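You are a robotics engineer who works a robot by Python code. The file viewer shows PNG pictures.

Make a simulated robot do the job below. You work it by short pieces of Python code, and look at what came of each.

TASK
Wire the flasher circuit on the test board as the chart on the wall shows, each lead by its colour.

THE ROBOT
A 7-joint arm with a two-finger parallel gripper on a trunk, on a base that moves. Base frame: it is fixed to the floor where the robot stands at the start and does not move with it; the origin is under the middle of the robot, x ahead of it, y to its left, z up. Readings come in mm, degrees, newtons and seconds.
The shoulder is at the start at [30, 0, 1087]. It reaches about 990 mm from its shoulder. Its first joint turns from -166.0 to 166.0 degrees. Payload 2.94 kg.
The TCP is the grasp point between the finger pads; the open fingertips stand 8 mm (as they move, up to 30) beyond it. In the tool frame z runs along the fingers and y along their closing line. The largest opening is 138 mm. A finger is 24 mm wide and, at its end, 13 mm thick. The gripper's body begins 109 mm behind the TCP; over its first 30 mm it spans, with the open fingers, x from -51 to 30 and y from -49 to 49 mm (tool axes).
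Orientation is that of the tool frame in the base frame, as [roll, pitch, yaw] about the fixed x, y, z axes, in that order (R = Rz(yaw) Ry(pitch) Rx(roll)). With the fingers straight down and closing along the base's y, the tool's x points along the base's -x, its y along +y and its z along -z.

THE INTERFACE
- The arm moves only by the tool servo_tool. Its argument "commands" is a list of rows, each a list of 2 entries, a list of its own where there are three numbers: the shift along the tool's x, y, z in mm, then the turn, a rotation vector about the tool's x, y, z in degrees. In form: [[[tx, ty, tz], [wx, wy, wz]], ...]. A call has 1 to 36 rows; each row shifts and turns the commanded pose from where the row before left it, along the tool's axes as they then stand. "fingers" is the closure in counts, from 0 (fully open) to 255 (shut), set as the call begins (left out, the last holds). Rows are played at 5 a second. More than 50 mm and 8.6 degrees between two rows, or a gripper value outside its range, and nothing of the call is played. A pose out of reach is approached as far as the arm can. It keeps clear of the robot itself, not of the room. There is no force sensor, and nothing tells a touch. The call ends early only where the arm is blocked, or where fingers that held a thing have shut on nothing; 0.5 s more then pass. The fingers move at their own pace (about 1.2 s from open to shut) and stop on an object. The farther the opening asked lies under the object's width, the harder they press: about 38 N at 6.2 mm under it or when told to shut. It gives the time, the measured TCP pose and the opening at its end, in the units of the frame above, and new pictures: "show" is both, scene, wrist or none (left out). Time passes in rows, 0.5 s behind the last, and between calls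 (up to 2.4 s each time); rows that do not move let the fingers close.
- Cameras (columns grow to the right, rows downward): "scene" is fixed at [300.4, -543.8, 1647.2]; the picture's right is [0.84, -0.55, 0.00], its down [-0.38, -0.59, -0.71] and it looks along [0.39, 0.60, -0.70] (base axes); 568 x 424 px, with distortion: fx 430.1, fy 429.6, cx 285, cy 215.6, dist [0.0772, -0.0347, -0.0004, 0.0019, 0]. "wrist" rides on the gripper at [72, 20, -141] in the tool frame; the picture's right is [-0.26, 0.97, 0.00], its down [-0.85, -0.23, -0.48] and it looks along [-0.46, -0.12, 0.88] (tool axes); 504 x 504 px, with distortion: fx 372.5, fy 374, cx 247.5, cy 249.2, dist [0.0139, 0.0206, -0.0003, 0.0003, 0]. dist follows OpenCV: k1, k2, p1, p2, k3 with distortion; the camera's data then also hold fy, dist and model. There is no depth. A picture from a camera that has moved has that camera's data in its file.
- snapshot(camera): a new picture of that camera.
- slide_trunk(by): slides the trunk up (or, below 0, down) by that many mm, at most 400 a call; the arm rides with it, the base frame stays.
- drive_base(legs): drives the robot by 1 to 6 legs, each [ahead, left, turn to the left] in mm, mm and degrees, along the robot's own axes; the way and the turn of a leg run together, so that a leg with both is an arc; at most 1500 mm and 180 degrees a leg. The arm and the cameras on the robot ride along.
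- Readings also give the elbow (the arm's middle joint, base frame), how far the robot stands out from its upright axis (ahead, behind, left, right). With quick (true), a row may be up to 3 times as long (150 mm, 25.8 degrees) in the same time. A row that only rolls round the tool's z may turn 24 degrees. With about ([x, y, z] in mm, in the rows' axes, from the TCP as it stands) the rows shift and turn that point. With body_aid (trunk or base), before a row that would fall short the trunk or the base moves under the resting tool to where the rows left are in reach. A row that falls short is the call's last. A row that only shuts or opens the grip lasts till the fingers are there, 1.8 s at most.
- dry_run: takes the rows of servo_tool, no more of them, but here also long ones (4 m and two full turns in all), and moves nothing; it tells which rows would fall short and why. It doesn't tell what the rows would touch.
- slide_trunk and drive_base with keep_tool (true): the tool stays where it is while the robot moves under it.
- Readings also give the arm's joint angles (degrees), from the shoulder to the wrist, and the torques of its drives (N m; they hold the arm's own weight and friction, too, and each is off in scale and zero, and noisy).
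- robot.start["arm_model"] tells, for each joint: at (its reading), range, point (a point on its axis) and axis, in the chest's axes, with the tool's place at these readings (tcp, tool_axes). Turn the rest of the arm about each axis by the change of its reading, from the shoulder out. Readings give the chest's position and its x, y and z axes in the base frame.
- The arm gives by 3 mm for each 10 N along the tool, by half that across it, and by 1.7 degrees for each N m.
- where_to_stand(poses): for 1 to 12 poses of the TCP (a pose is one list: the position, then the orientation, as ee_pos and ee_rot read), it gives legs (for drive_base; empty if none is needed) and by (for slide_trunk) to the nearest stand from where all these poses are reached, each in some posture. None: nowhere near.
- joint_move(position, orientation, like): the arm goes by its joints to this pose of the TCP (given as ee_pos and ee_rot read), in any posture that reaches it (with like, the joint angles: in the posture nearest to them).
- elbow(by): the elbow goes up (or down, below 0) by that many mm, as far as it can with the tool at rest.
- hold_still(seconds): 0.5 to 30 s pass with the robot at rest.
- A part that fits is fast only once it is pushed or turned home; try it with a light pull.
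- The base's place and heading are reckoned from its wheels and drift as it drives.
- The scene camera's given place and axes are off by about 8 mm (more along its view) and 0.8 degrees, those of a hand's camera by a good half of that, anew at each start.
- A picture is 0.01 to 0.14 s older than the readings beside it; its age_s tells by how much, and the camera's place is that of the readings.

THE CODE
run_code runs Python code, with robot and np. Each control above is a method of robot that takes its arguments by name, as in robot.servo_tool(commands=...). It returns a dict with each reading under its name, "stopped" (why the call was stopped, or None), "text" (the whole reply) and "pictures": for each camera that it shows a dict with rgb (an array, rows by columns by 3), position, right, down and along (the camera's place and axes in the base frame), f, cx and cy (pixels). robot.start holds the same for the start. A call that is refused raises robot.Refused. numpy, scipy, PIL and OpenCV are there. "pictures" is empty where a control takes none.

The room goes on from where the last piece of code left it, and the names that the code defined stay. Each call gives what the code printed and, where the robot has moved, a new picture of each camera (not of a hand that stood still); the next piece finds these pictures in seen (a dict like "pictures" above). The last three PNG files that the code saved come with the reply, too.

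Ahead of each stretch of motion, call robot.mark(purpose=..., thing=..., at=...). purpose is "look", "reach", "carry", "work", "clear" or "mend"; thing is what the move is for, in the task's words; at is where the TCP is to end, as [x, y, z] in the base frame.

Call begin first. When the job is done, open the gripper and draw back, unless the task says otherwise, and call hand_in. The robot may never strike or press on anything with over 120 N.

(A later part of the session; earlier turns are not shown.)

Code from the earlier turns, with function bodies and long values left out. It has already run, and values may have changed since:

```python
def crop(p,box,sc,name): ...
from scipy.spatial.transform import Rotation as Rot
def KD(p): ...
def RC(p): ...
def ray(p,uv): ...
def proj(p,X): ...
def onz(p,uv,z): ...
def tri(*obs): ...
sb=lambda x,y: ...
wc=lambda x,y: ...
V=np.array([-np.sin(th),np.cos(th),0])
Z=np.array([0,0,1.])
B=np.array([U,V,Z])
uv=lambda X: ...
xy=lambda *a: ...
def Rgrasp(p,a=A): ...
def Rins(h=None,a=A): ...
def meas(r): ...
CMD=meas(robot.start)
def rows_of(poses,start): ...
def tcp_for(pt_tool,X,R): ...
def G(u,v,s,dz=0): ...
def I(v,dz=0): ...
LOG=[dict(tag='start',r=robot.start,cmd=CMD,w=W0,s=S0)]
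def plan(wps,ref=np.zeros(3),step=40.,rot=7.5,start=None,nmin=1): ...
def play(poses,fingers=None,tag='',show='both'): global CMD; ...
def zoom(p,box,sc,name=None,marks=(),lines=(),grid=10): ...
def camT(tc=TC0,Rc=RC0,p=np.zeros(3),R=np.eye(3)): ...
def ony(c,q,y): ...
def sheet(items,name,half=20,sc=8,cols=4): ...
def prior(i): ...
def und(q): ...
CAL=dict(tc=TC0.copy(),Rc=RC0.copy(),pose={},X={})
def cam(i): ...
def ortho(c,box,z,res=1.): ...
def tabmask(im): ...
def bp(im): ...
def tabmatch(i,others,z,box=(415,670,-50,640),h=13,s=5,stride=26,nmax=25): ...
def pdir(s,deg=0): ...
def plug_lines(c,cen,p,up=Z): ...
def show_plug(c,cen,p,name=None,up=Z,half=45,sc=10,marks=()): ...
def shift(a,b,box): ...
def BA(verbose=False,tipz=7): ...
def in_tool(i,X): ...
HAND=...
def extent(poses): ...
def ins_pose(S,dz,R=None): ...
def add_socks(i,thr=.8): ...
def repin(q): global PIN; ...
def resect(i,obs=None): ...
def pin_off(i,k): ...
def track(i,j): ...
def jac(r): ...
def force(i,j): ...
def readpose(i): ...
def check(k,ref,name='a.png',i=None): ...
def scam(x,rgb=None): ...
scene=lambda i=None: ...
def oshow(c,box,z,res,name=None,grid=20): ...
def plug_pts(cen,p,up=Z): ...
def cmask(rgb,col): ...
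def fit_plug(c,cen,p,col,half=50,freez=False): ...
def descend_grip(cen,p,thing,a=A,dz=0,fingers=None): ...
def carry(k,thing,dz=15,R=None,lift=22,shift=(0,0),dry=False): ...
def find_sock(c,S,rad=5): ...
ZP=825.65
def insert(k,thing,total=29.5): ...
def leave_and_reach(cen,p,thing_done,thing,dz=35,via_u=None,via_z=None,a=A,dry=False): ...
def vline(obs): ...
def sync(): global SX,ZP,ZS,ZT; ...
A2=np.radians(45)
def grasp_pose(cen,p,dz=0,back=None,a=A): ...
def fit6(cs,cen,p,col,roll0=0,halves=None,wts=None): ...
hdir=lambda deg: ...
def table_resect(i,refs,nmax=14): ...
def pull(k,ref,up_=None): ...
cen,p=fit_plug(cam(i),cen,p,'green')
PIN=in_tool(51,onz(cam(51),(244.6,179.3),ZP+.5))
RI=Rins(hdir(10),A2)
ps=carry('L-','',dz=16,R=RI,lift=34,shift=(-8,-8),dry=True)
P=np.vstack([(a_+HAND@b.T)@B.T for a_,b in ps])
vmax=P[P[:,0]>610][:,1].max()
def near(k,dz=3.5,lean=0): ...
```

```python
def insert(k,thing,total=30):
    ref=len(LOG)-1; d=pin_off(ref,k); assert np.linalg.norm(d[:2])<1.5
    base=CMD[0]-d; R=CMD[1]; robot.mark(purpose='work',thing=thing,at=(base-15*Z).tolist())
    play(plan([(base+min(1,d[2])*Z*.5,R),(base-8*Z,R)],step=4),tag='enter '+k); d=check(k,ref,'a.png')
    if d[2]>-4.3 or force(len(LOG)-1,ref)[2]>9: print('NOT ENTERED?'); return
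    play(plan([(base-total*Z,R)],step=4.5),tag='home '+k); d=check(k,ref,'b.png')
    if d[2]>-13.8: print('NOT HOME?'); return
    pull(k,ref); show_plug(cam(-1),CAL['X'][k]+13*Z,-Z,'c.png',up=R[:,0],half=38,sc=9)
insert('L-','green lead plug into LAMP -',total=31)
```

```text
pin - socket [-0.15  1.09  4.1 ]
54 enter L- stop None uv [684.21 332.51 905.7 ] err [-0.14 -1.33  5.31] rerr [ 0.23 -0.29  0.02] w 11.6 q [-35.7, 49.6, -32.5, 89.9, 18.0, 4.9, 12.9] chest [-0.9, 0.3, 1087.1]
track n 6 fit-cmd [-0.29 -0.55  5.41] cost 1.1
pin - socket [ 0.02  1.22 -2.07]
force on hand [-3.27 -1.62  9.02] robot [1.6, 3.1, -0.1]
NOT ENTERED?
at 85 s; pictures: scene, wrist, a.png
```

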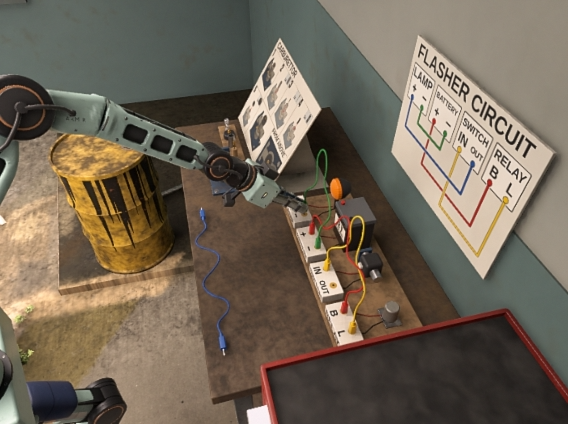

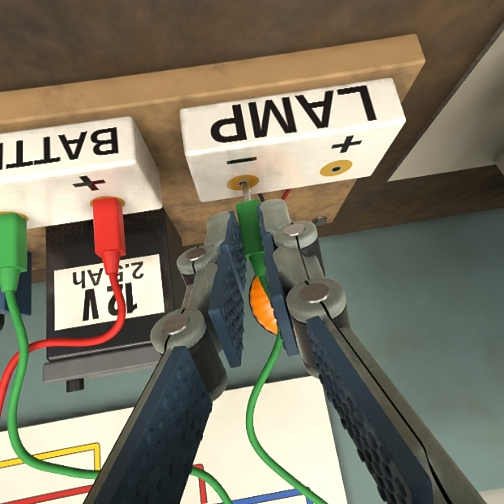

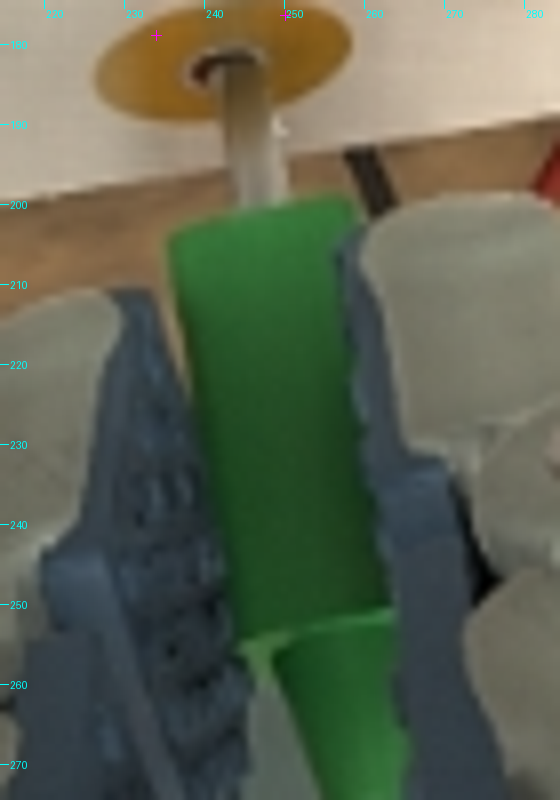

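```python
R=CMD[1]; p0=CMD[0].copy()
robot.mark(purpose='mend',thing='green lead plug into LAMP -',at=(p0-1.4*V).tolist())
r=play([(p0+4.5*Z-.5*V,R),(p0+4.5*Z-1.4*V,R),(p0+2.2*Z-1.4*V,R),(p0-1.4*V,R)],tag='re-enter L-')
d=check('L-',53)
```

```text
55 re-enter L- stop None uv [684.21 332.83 901.3 ] err [-0.14  0.39  0.91] rerr [0.35 0.14 0.33] w 11.6 q [-35.1, 49.5, -31.8, 89.9, 17.8, 4.9, 12.6] chest [-1.4, 0.1, 1086.5]
track n 6 fit-cmd [-0.52  0.08  1.32] cost 1.0
pin - socket [-0.56  0.55 -6.33]
force on hand [-1.88  1.11  2.55] robot [1.6, 3.1, -0.1]
at 86 s; pictures: scene, wrist, a.png
```

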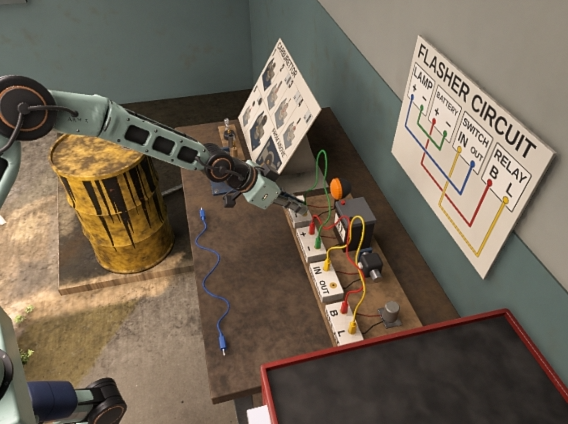

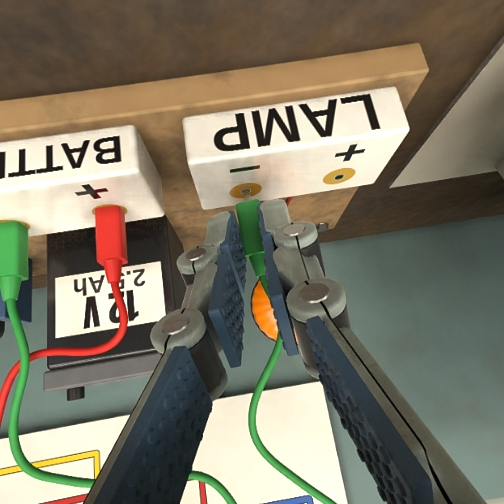

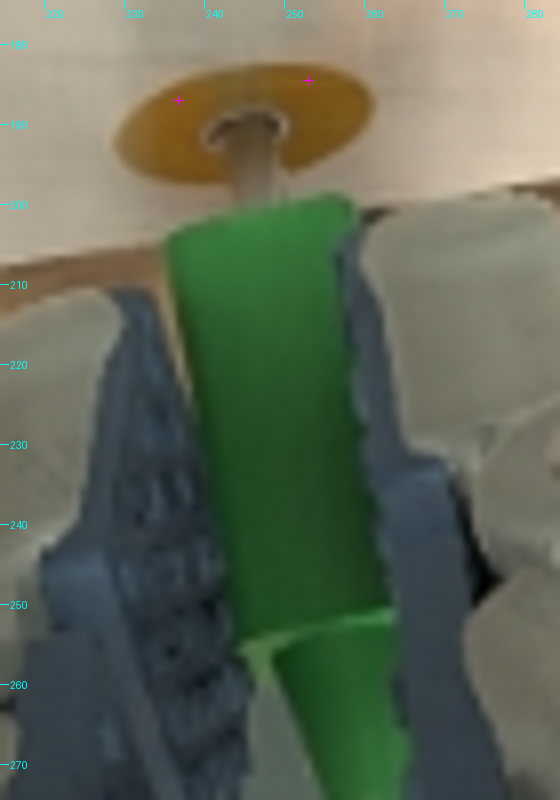

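```python
robot.mark(purpose='work',thing='green lead plug into LAMP -',at=(CMD[0]-7*Z).tolist())
play(plan([(CMD[0]-22.5*Z,CMD[1])],step=4.5),tag='home L-'); d=check('L-',53,'b.png')
if d[2]<-13.8:
    pull('L-',53); show_plug(cam(-1),CAL['X']['L-']+13*Z,-Z,'c.png',up=CMD[1][:,0],half=38,sc=9)
oshow(scene(-1),(400,560,-20,500),ZP,.5,'a.png')
```

```text
56 home L- stop None uv [684.53 333.15 892.8 ] err [ 0.17  0.7  14.91] rerr [ 0.92 -1.58  0.25] w 11.6 q [-35.0, 50.9, -31.3, 90.7, 18.2, 1.3, 13.0] chest [-2.5, -0.5, 1086.7]
track n 4 fit-cmd [-1.09 -0.18 14.81] cost 2.2
pin - socket [  0.23   0.75 -14.62]
force on hand [-8.07 -1.81 25.85] robot [1.5, 3.1, -0.1]
57 pull L- stop None uv [684.94 332.55 893.8 ] err [ 0.59  0.1  -2.9 ] rerr [0.35 0.14 0.23] w 11.6 q [-34.6, 50.2, -31.2, 89.9, 17.8, 4.2, 12.7] chest [0.7, 0.4, 1086.1]
track n 4 fit-cmd [ 0.23  0.18 -3.11] cost 0.8
pin - socket [  0.15   0.68 -14.46]
force on hand [ 3.99  3.23 -3.6 ] robot [1.6, 3.1, -0.1]
at 89 s; pictures: scene, wrist, b.png, c.png, a.png
```

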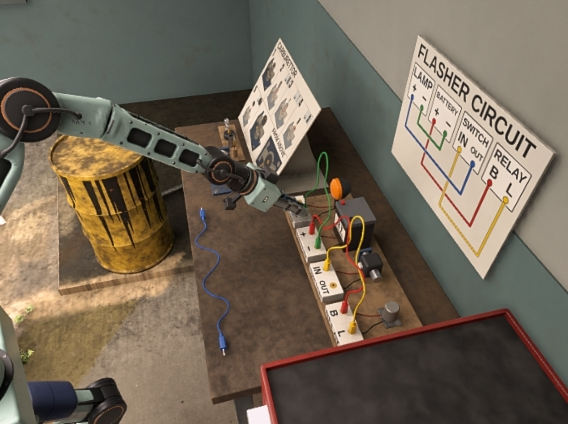

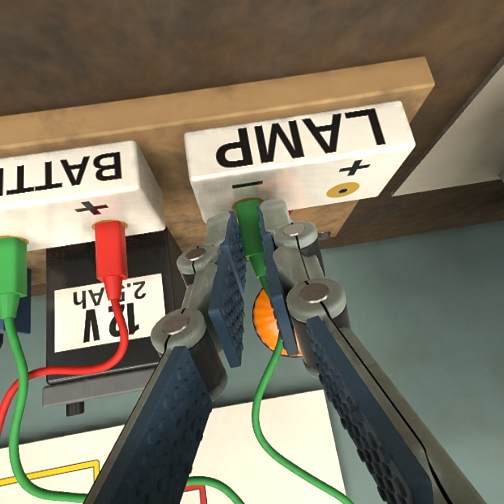

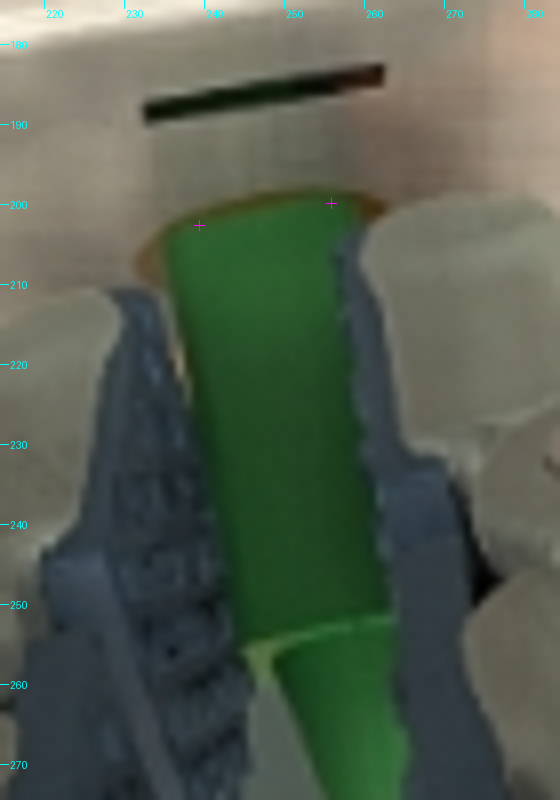

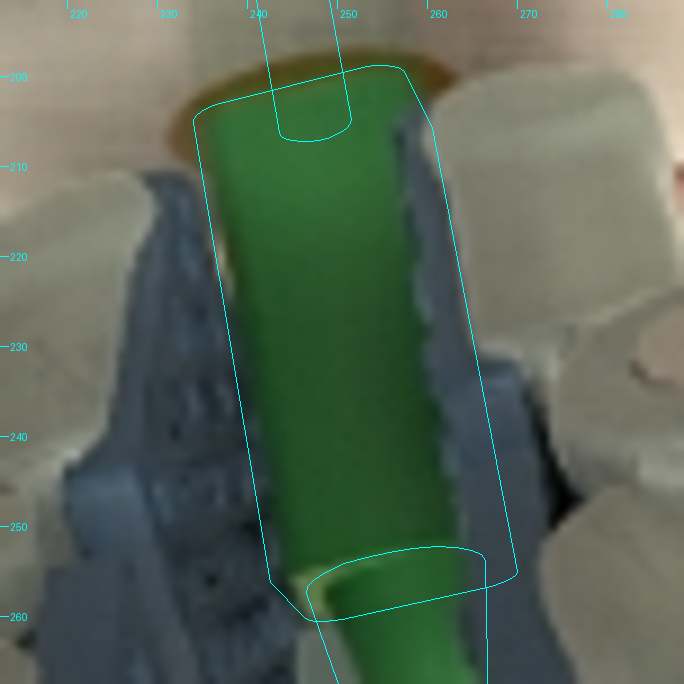

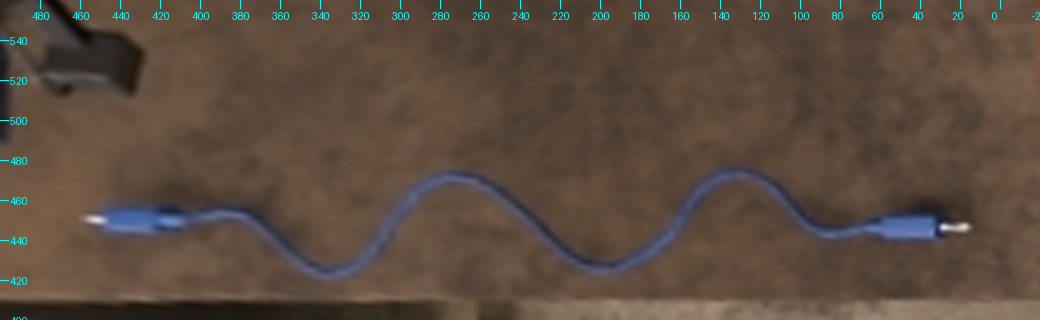

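```python
cen,p=fit_plug(cam(42),xy(446.6,44.5,ZP),-V,'blue',half=60)
r=leave_and_reach(cen,p,'green lead plug in LAMP -','blue lead, right plug',via_z=890,dz=30)
i=len(LOG)-1; table_resect(i,[42,40])
cen,p=fit_plug(cam(i),cen,p,'blue')
show_plug(cam(-1),cen,p,'a.png',half=60,sc=6)
zoom(scene(-1),(240,140,400,360),5,'b.png')
```

```text
blue centre [447.12  44.94 825.93] dir [-0.01 -1.    0.  ] moved [ 0.52  0.44 -0.4 ] cost 133.1
hand extent [345.45 120.41 898.92] [ 633.04  398.72 1247.38] rows 18
every row is in reach
58 release stop None uv [684.69 331.09 893.4 ] err [ 0.34 -1.35 -1.19] rerr [ 0.05  0.18 -0.15] w 29.6 q [-35.2, 50.5, -32.0, 89.8, 18.1, 4.6, 13.1] chest [0.2, 0.2, 1086.3]
59 hover blue lead, right plug stop None uv [446.52  66.22 875.3 ] err [-0.75 -1.   -2.88] rerr [0.2  0.17 0.12] w 29.6 q [-38.2, 51.9, -31.2, 100.4, -23.5, 65.7, -44.1] chest [0.7, 0.1, 1088.3]
table matches 9
resect ['T_59_148_668', 'T_59_70_655', 'T_59_122_668', 'T_59_187_668', 'T_59_96_668', 'T_59_226_655', 'T_59_70_629', 'T_59_109_642', 'T_59_83_603'] fit-cmd [-0.32  0.72 -2.45] cost 2.5
blue centre [446.93  44.69 825.93] dir [-0.01 -1.    0.  ] moved [-0.19 -0.24 -0.19] cost 1743.9
at 94 s; pictures: scene, wrist, a.png, b.png
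```

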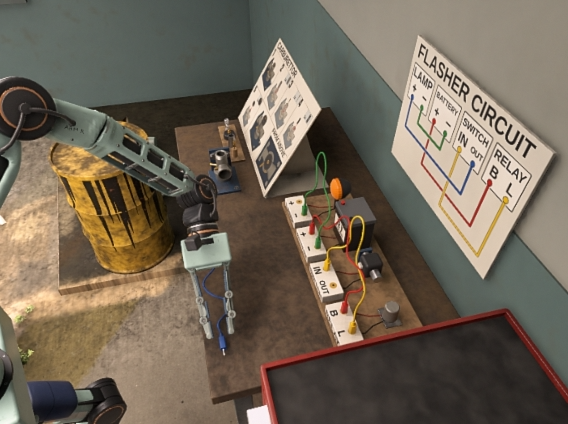

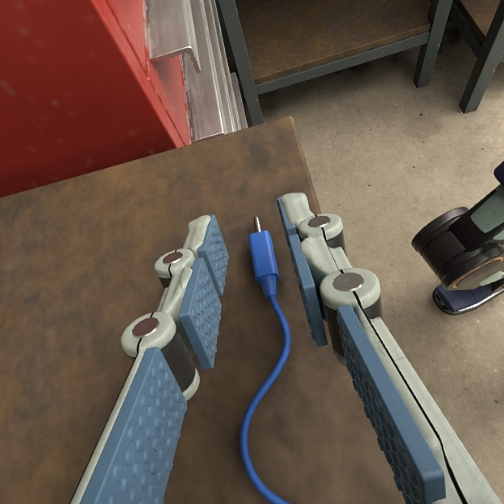

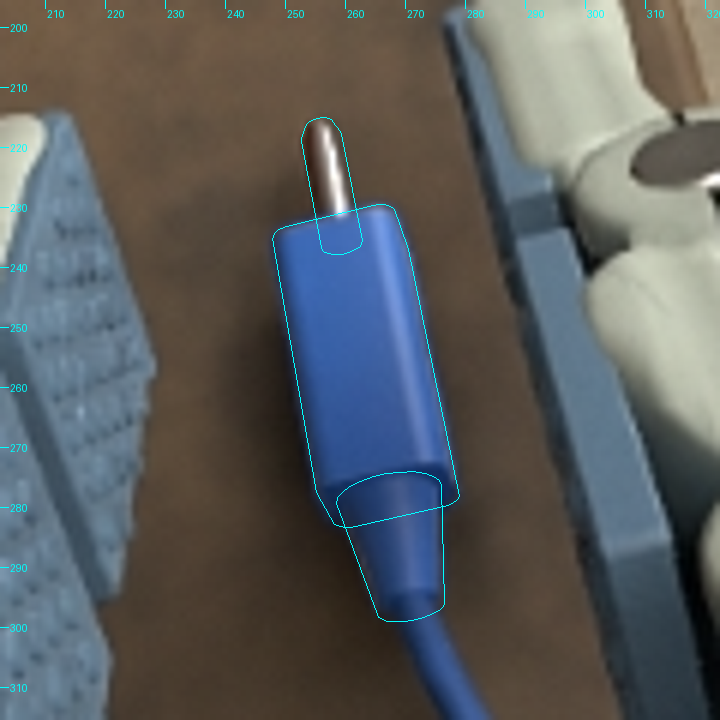

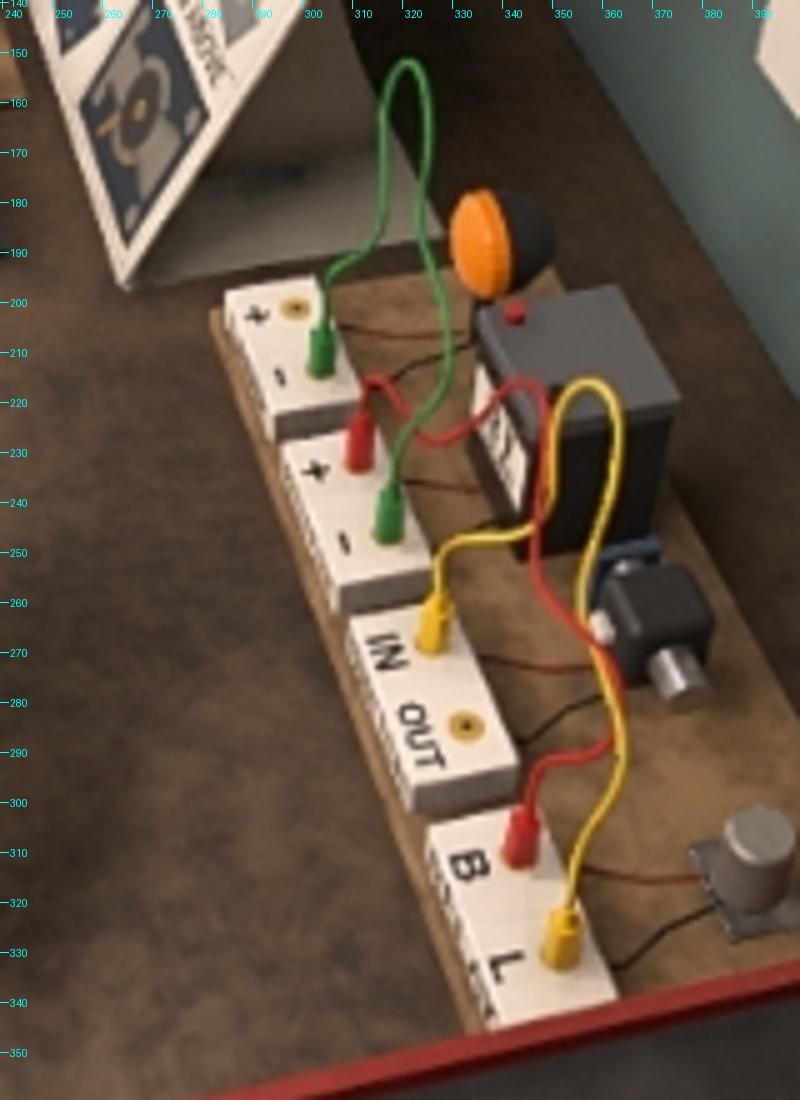

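```python
r=descend_grip(cen,p,'blue lead, right plug')
table_resect(len(LOG)-1,[59,42])
```

```text
60 at blue lead, right plug stop None uv [446.43  65.56 847.8 ] err [-1.05 -0.69 -2.53] rerr [ 0.1  -0.    0.26] w 29.6 q [-37.3, 55.4, -30.1, 99.5, -22.8, 63.6, -42.5] chest [0.8, 0.1, 1088.3]
61 grip blue lead, right plug stop None uv [446.31  65.62 848.1 ] err [-1.18 -0.63 -2.23] rerr [ 0.1  -0.    0.26] w 11.4 q [-37.3, 55.4, -30.1, 99.5, -22.8, 63.6, -42.5] chest [0.7, 0.1, 1088.3]
table matches 14
resect ['T_61_148_668', 'T_61_226_655', 'T_61_174_668', 'T_61_122_668', 'T_61_109_642', 'T_61_200_668', 'T_61_96_668', 'T_61_96_616', 'T_61_135_603', 'T_61_109_564', 'T_61_109_590', 'T_61_135_642', 'T_61_161_642', 'T_61_200_642'] fit-cmd [-0.15 -0.17 -2.39] cost 4.6
at 95 s; pictures: scene, wrist, a.png
```

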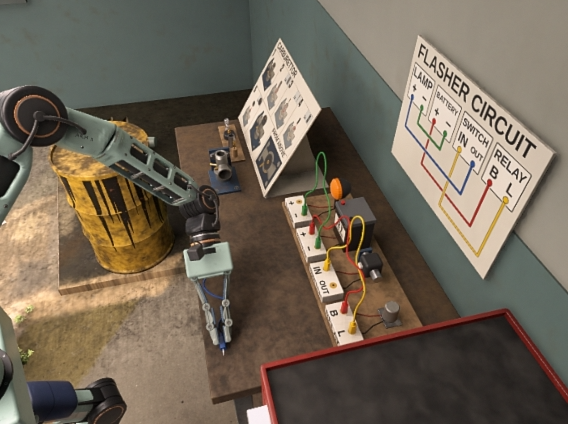

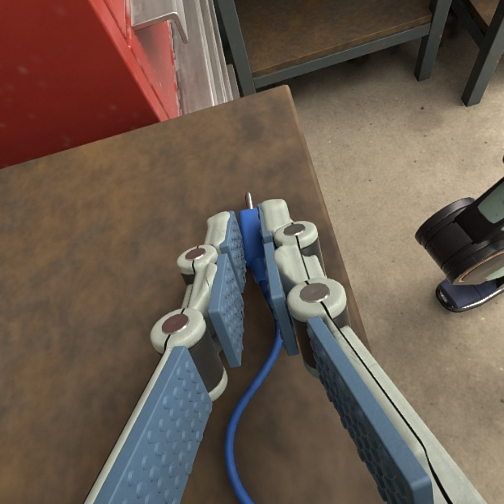

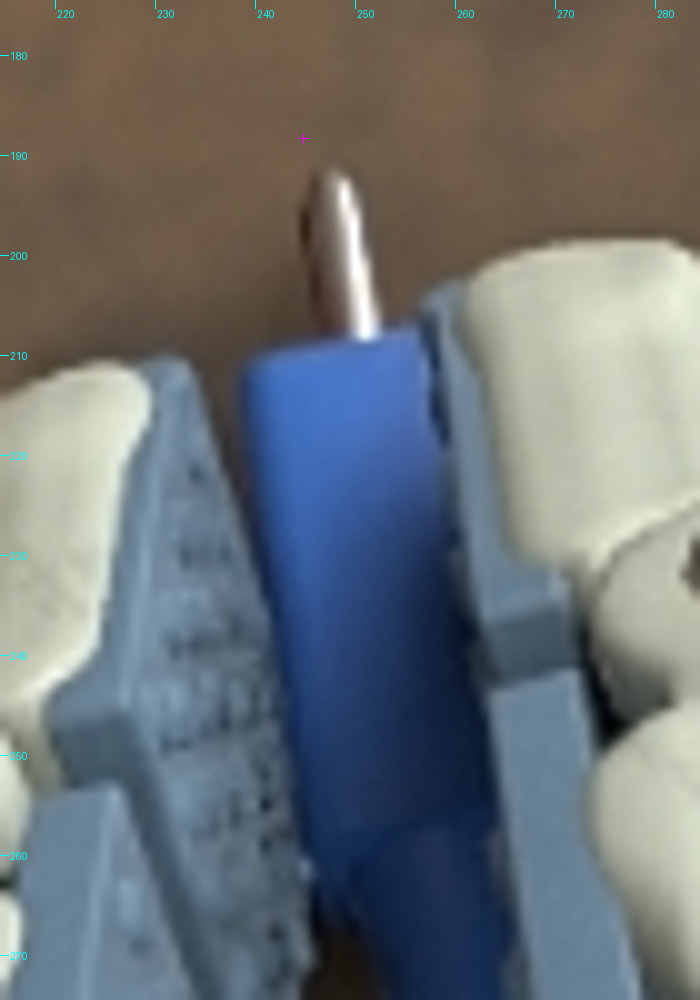

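```python
PIN=in_tool(61,onz(cam(61),(247.3,191.0),ZP+.5)); print('PIN',PIN)
carry('OUT','blue lead plug to SWITCH OUT',dz=15,shift=(0,20))
```

```text
PIN [10.3   0.96 51.97]
hand extent [397.05  45.11 895.47] [ 664.7   360.9  1273.31] rows 17
every row is in reach
62 over OUT stop None uv [685.42 103.53 922.2 ] err [-0.02  0.31 -1.85] rerr [ 0.25 -0.1   0.23] w 11.4 q [-9.0, 36.8, -23.2, 99.4, 29.8, 12.8, -14.0] chest [-0.2, 0.4, 1085.7]
62 [('OUT', [243.6, 173.7], 0.95)]
resect ['OUT'] fit-cmd [-1.13  0.14 -2.64] cost 2.7
pin - socket [-1.17  0.3  12.4 ]
at 99 s; pictures: scene, wrist, a.png, b.png
```

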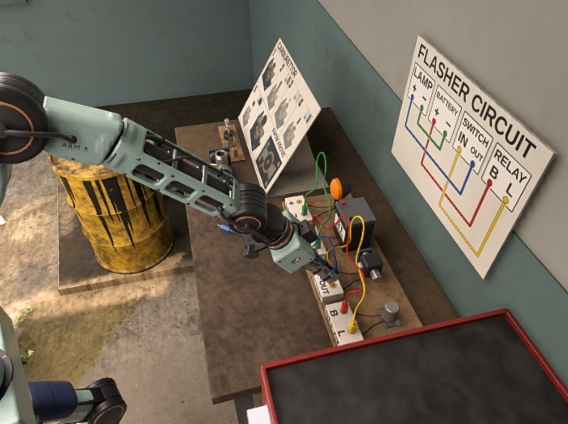

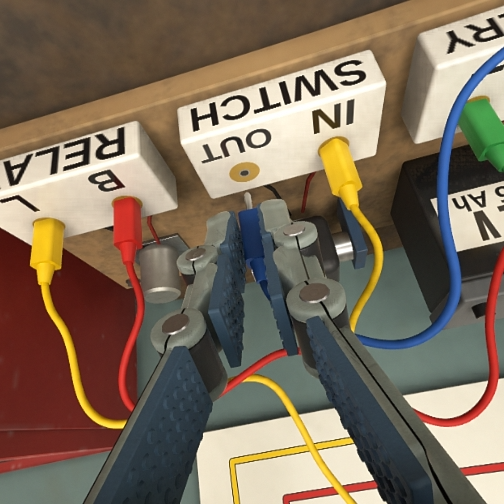

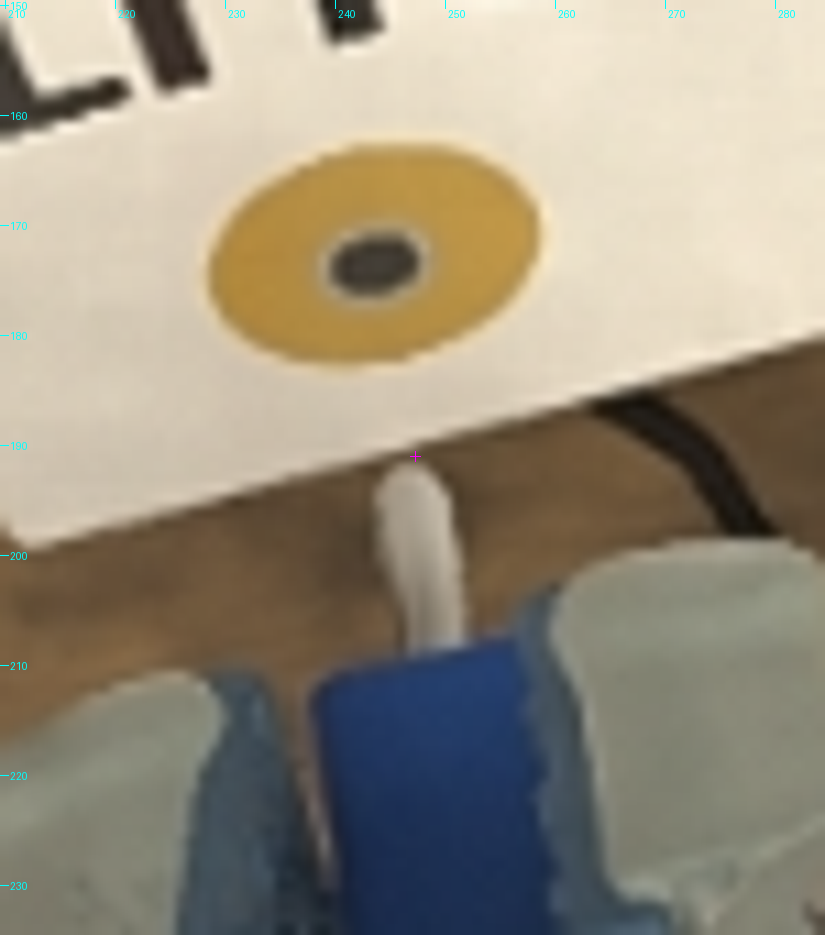

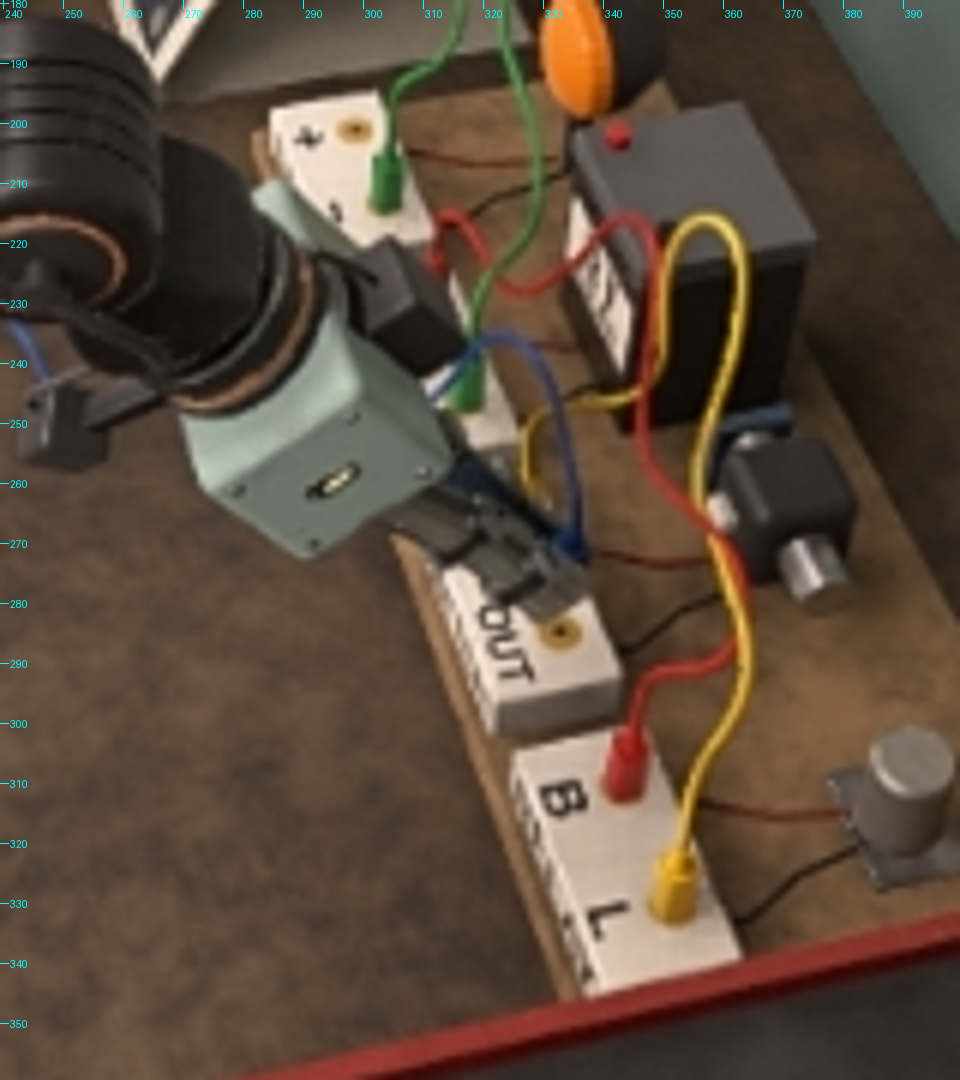

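```python
repin((246.9,191.3))
track(62,16)
d=near('OUT',2.5,lean=1)
track(63,17); d=pin_off(63,'OUT')
```

```text
PIN [10.22  0.72 51.92]
track n 3 fit-cmd [-1.15  0.07 -2.77] cost 2.3
pin - socket [-1.02  0.02 12.39]
63 near OUT stop None uv [684.34 103.59 912.9 ] err [-2.12 -0.46 -1.27] rerr [ 0.18 -0.3   0.19] w 11.4 q [-9.8, 38.0, -23.6, 99.3, 29.5, 11.8, -13.7] chest [-0.3, 0.4, 1085.7]
63 [('OUT', [244.5, 185.0], 0.95)]
resect ['OUT'] fit-cmd [-0.83  0.63 -1.28] cost 0.8
pin - socket [0.36 0.61 4.  ]
track n 3 fit-cmd [-0.2   0.55 -1.83] cost 1.7
pin - socket [1.04 0.53 3.49]
at 100 s; pictures: scene, wrist, c.png
```

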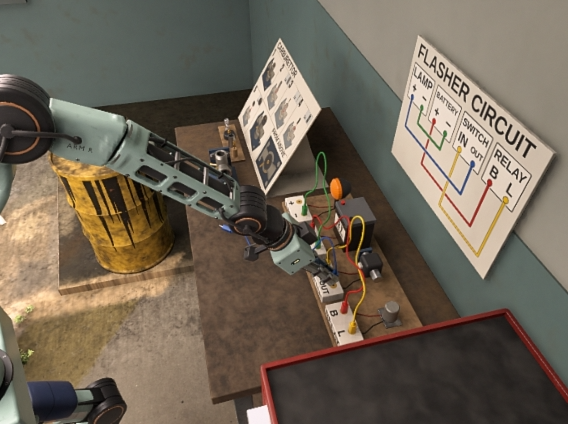

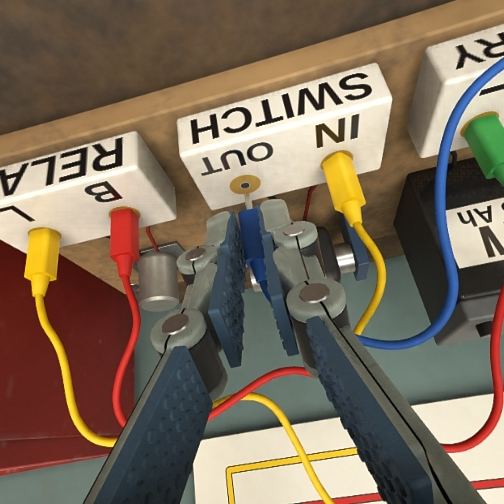

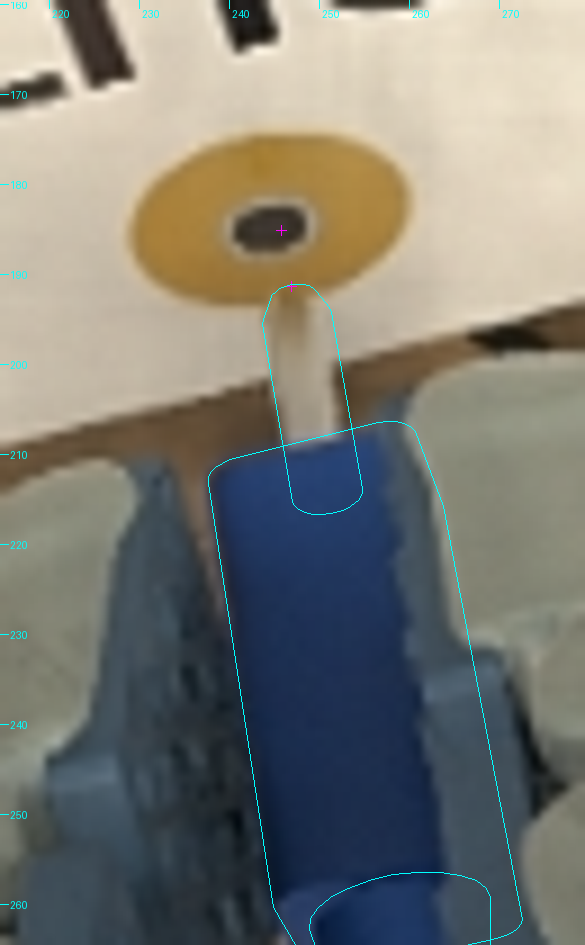

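```python
a_=CAL['pose'][63]; resect(63); b_=CAL['pose'][63]
CAL['pose'][63]=(.65*a_[0]+.35*b_[0],Rot.from_matrix([a_[1],b_[1]]).mean([.65,.35]).as_matrix())
insert('OUT','blue lead plug into SWITCH OUT',total=30)
oshow(scene(-1),(420,700,220,480),ZP,.3,'d.png')
```

```text
resect ['OUT'] fit-cmd [-0.83  0.63 -1.28] cost 0.8
pin - socket [0.8  0.56 3.67]
64 enter OUT stop None uv [686.3  103.41 906.  ] err [ 0.65 -0.08  3.5 ] rerr [ 0.19 -0.7   0.09] w 11.4 q [-8.7, 38.5, -22.2, 99.7, 29.8, 10.1, -14.2] chest [-0.1, 0.4, 1085.5]
track n 7 fit-cmd [-0.08  0.11  4.07] cost 0.9
pin - socket [ 0.8  -0.42 -2.12]
force on hand [-3.15  0.76  9.75] robot [1.5, 3.1, -0.1]
NOT ENTERED?
at 101 s; pictures: scene, wrist, a.png, d.png
```

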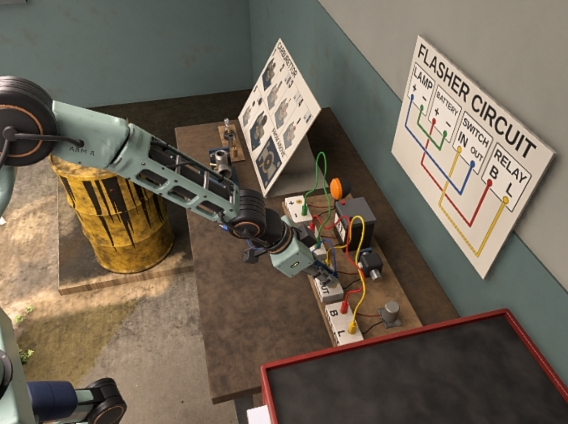

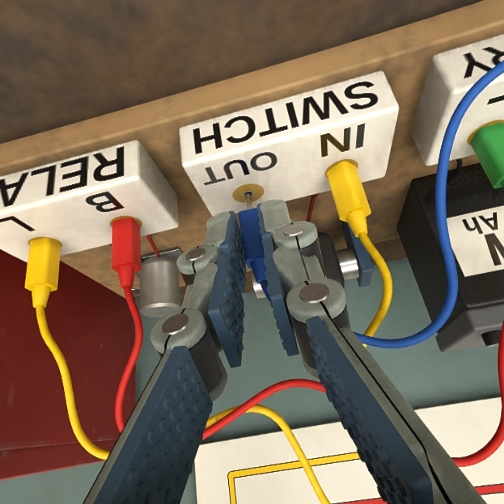

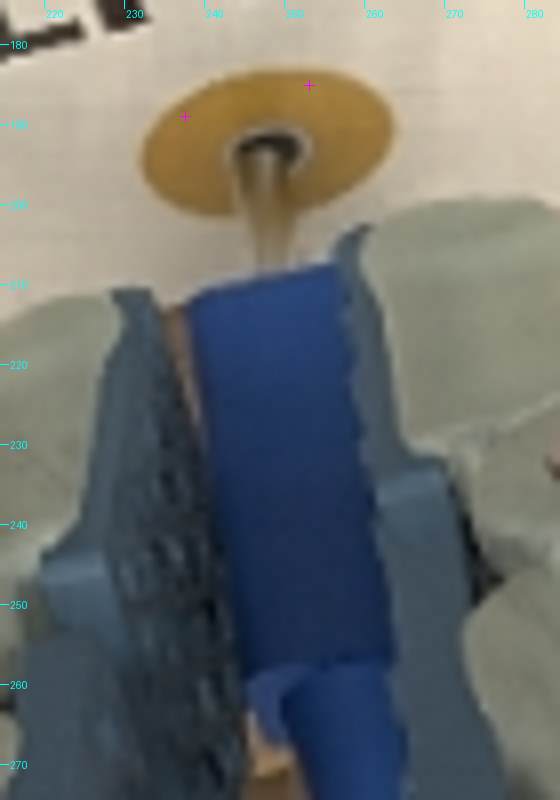

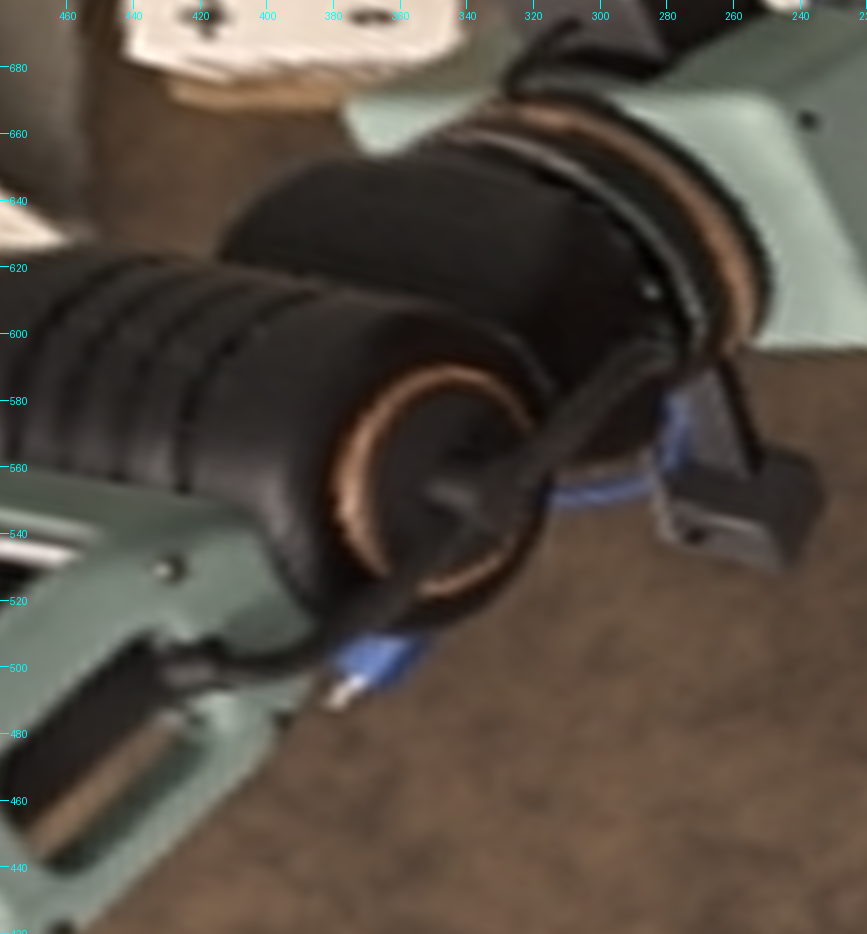

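```python
R=CMD[1]; p0=CMD[0].copy(); sh=xy(-1.1,.5,0)
robot.mark(purpose='mend',thing='blue lead plug into SWITCH OUT',at=(p0+sh).tolist())
r=play([(p0+4.8*Z+.4*sh,R),(p0+4.8*Z+sh,R),(p0+2.2*Z+sh,R),(p0+sh,R)],tag='re-enter OUT')
d=check('OUT',63)
if d[2]<-4.3:
    robot.mark(purpose='work',thing='blue lead plug into SWITCH OUT',at=(CMD[0]-7*Z).tolist())
    play(plan([(CMD[0]-23*Z,CMD[1])],step=4.5),tag='home OUT'); d=check('OUT',63,'b.png')
    if d[2]<-13.8:
        pull('OUT',63); show_plug(cam(-1),CAL['X']['OUT']+13*Z,-Z,'c.png',up=CMD[1][:,0],half=38,sc=9)
```

```text
65 re-enter OUT stop None uv [685.26 103.37 904.3 ] err [ 0.71 -0.62  1.8 ] rerr [ 0.27 -0.7   0.25] w 11.4 q [-8.3, 38.5, -21.6, 100.0, 29.9, 9.7, -14.5] chest [0.5, -1.2, 1086.2]
track n 7 fit-cmd [0.02 0.31 0.74] cost 0.9
pin - socket [-0.21  0.42 -5.45]
force on hand [-0.45  1.63  6.02] robot [1.6, 3.1, -0.1]
66 home OUT stop None uv [683.97 102.51 893.  ] err [-0.59 -1.48 13.5 ] rerr [ 0.36 -1.7   0.01] w 11.4 q [-7.1, 39.6, -19.7, 100.6, 30.3, 6.6, -14.8] chest [-2.5, 0.2, 1086.2]
track n 6 fit-cmd [-0.22  0.46 13.9 ] cost 0.8
pin - socket [  0.44   0.48 -14.88]
force on hand [-8.    0.78 28.96] robot [1.5, 3.1, -0.1]
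67 pull OUT stop None uv [685.76 104.07 892.8 ] err [ 1.21  0.08 -4.59] rerr [ 0.27 -0.3  -0.06] w 11.4 q [-8.2, 39.5, -21.4, 99.7, 29.9, 9.4, -13.9] chest [2.0, -0.5, 1084.9]
track n 6 fit-cmd [ 0.73  0.54 -3.55] cost 1.1
pin - socket [  0.19   0.47 -14.99]
force on hand [1.86 1.6  0.37] robot [1.7, 3.1, -0.1]
at 105 s; pictures: scene, wrist, a.png, b.png, c.png
```

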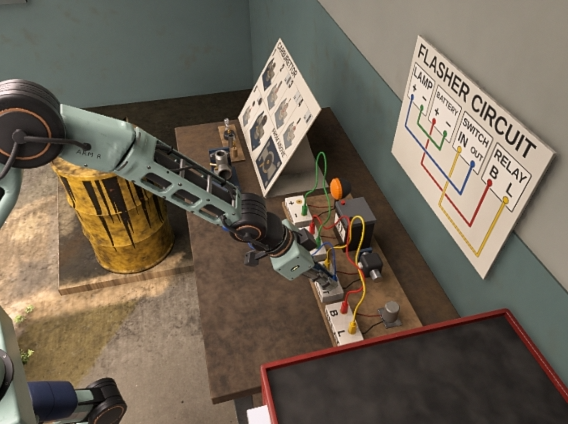

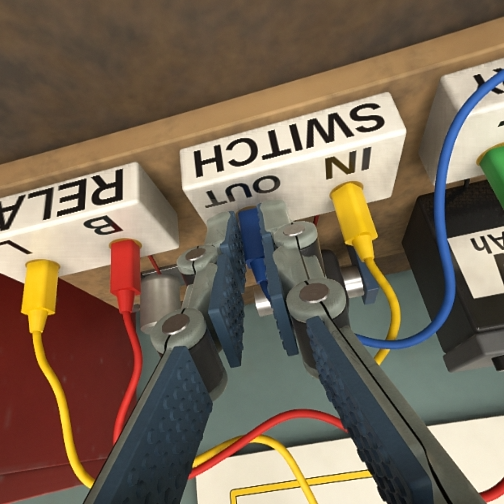

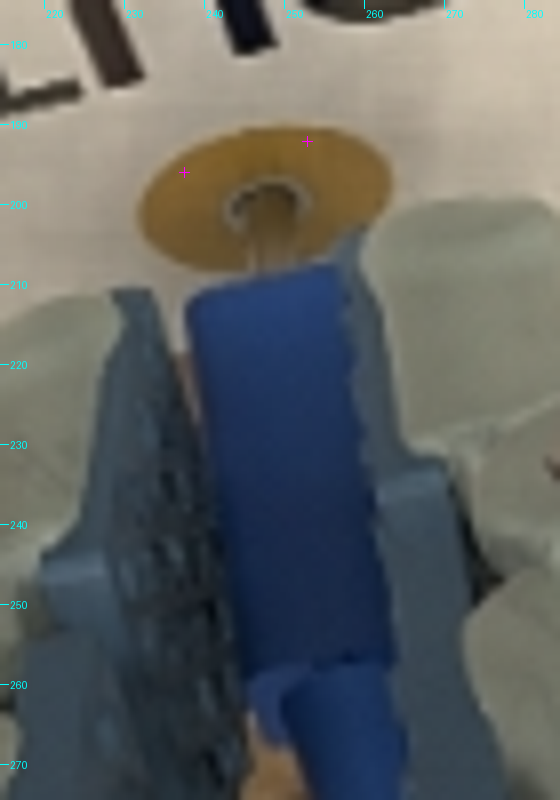

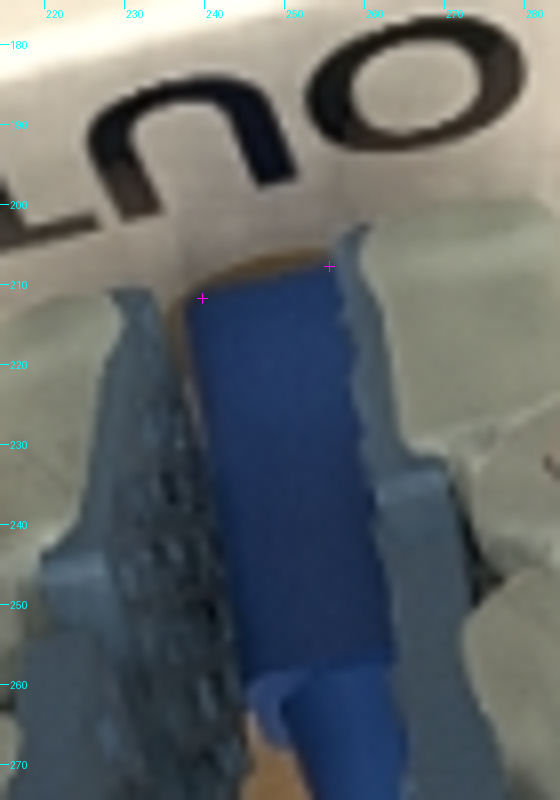

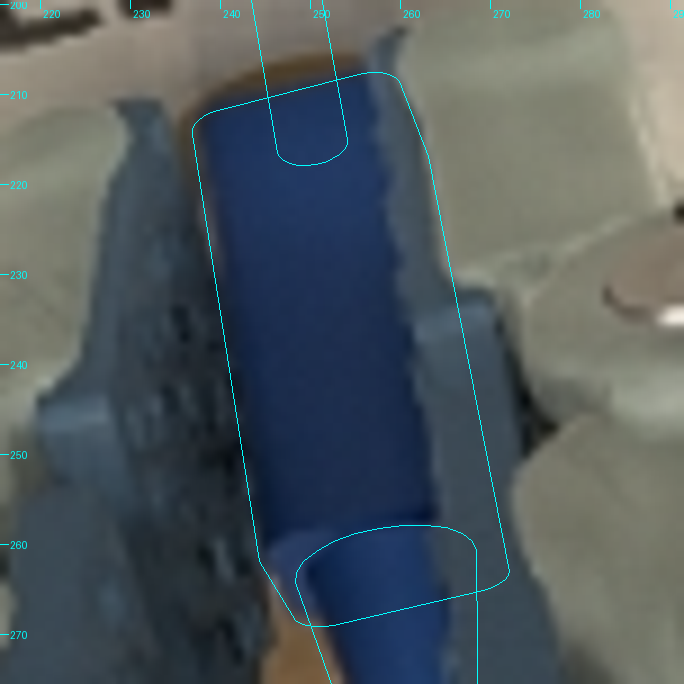

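```python
cen=xy(508,363.5,ZP);p=pdir(1,47)
r=leave_and_reach(cen,p,'blue lead plug in SWITCH OUT','blue lead, left plug',via_z=905,via_u=555,dz=35,a=A2)
i=len(LOG)-1; table_resect(i,[51,49,33])
cen,p=fit_plug(cam(i),cen,p,'blue')
show_plug(cam(-1),cen,p,'a.png',half=60,sc=8)
zoom(scene(-1),(190,160,400,330),5,'b.png')
```

```text
hand extent [413.97  48.46 926.78] [ 754.02  365.93 1264.47] rows 14
every row is in reach
68 release stop None uv [684.01 101.47 893.6 ] err [-0.55 -2.52 -1.24] rerr [ 0.27 -0.3  -0.06] w 29.7 q [-7.8, 39.4, -21.0, 100.1, 29.9, 9.1, -14.2] chest [1.5, -0.5, 1085.3]
69 hover blue lead, left plug stop None uv [523.69 349.91 883.7 ] err [ 1.11  0.01 -2.07] rerr [-0.12 -0.03  0.23] w 29.7 q [-7.1, 66.8, -17.8, 51.2, 52.8, 94.2, 46.4] chest [0.1, -0.5, 1087.2]
table matches 8
resect ['T_69_187_161', 'T_69_161_161', 'T_69_226_161', 'T_69_122_161', 'T_69_213_135', 'T_69_70_239', 'T_69_109_226', 'T_69_96_187'] fit-cmd [ 1.11  1.65 -1.94] cost 5.9
blue centre [508.93 365.78 825.93] dir [-0.73  0.68  0.  ] moved [0.93 2.28 0.04] cost 1665.4
at 109 s; pictures: scene, wrist, a.png, b.png
```

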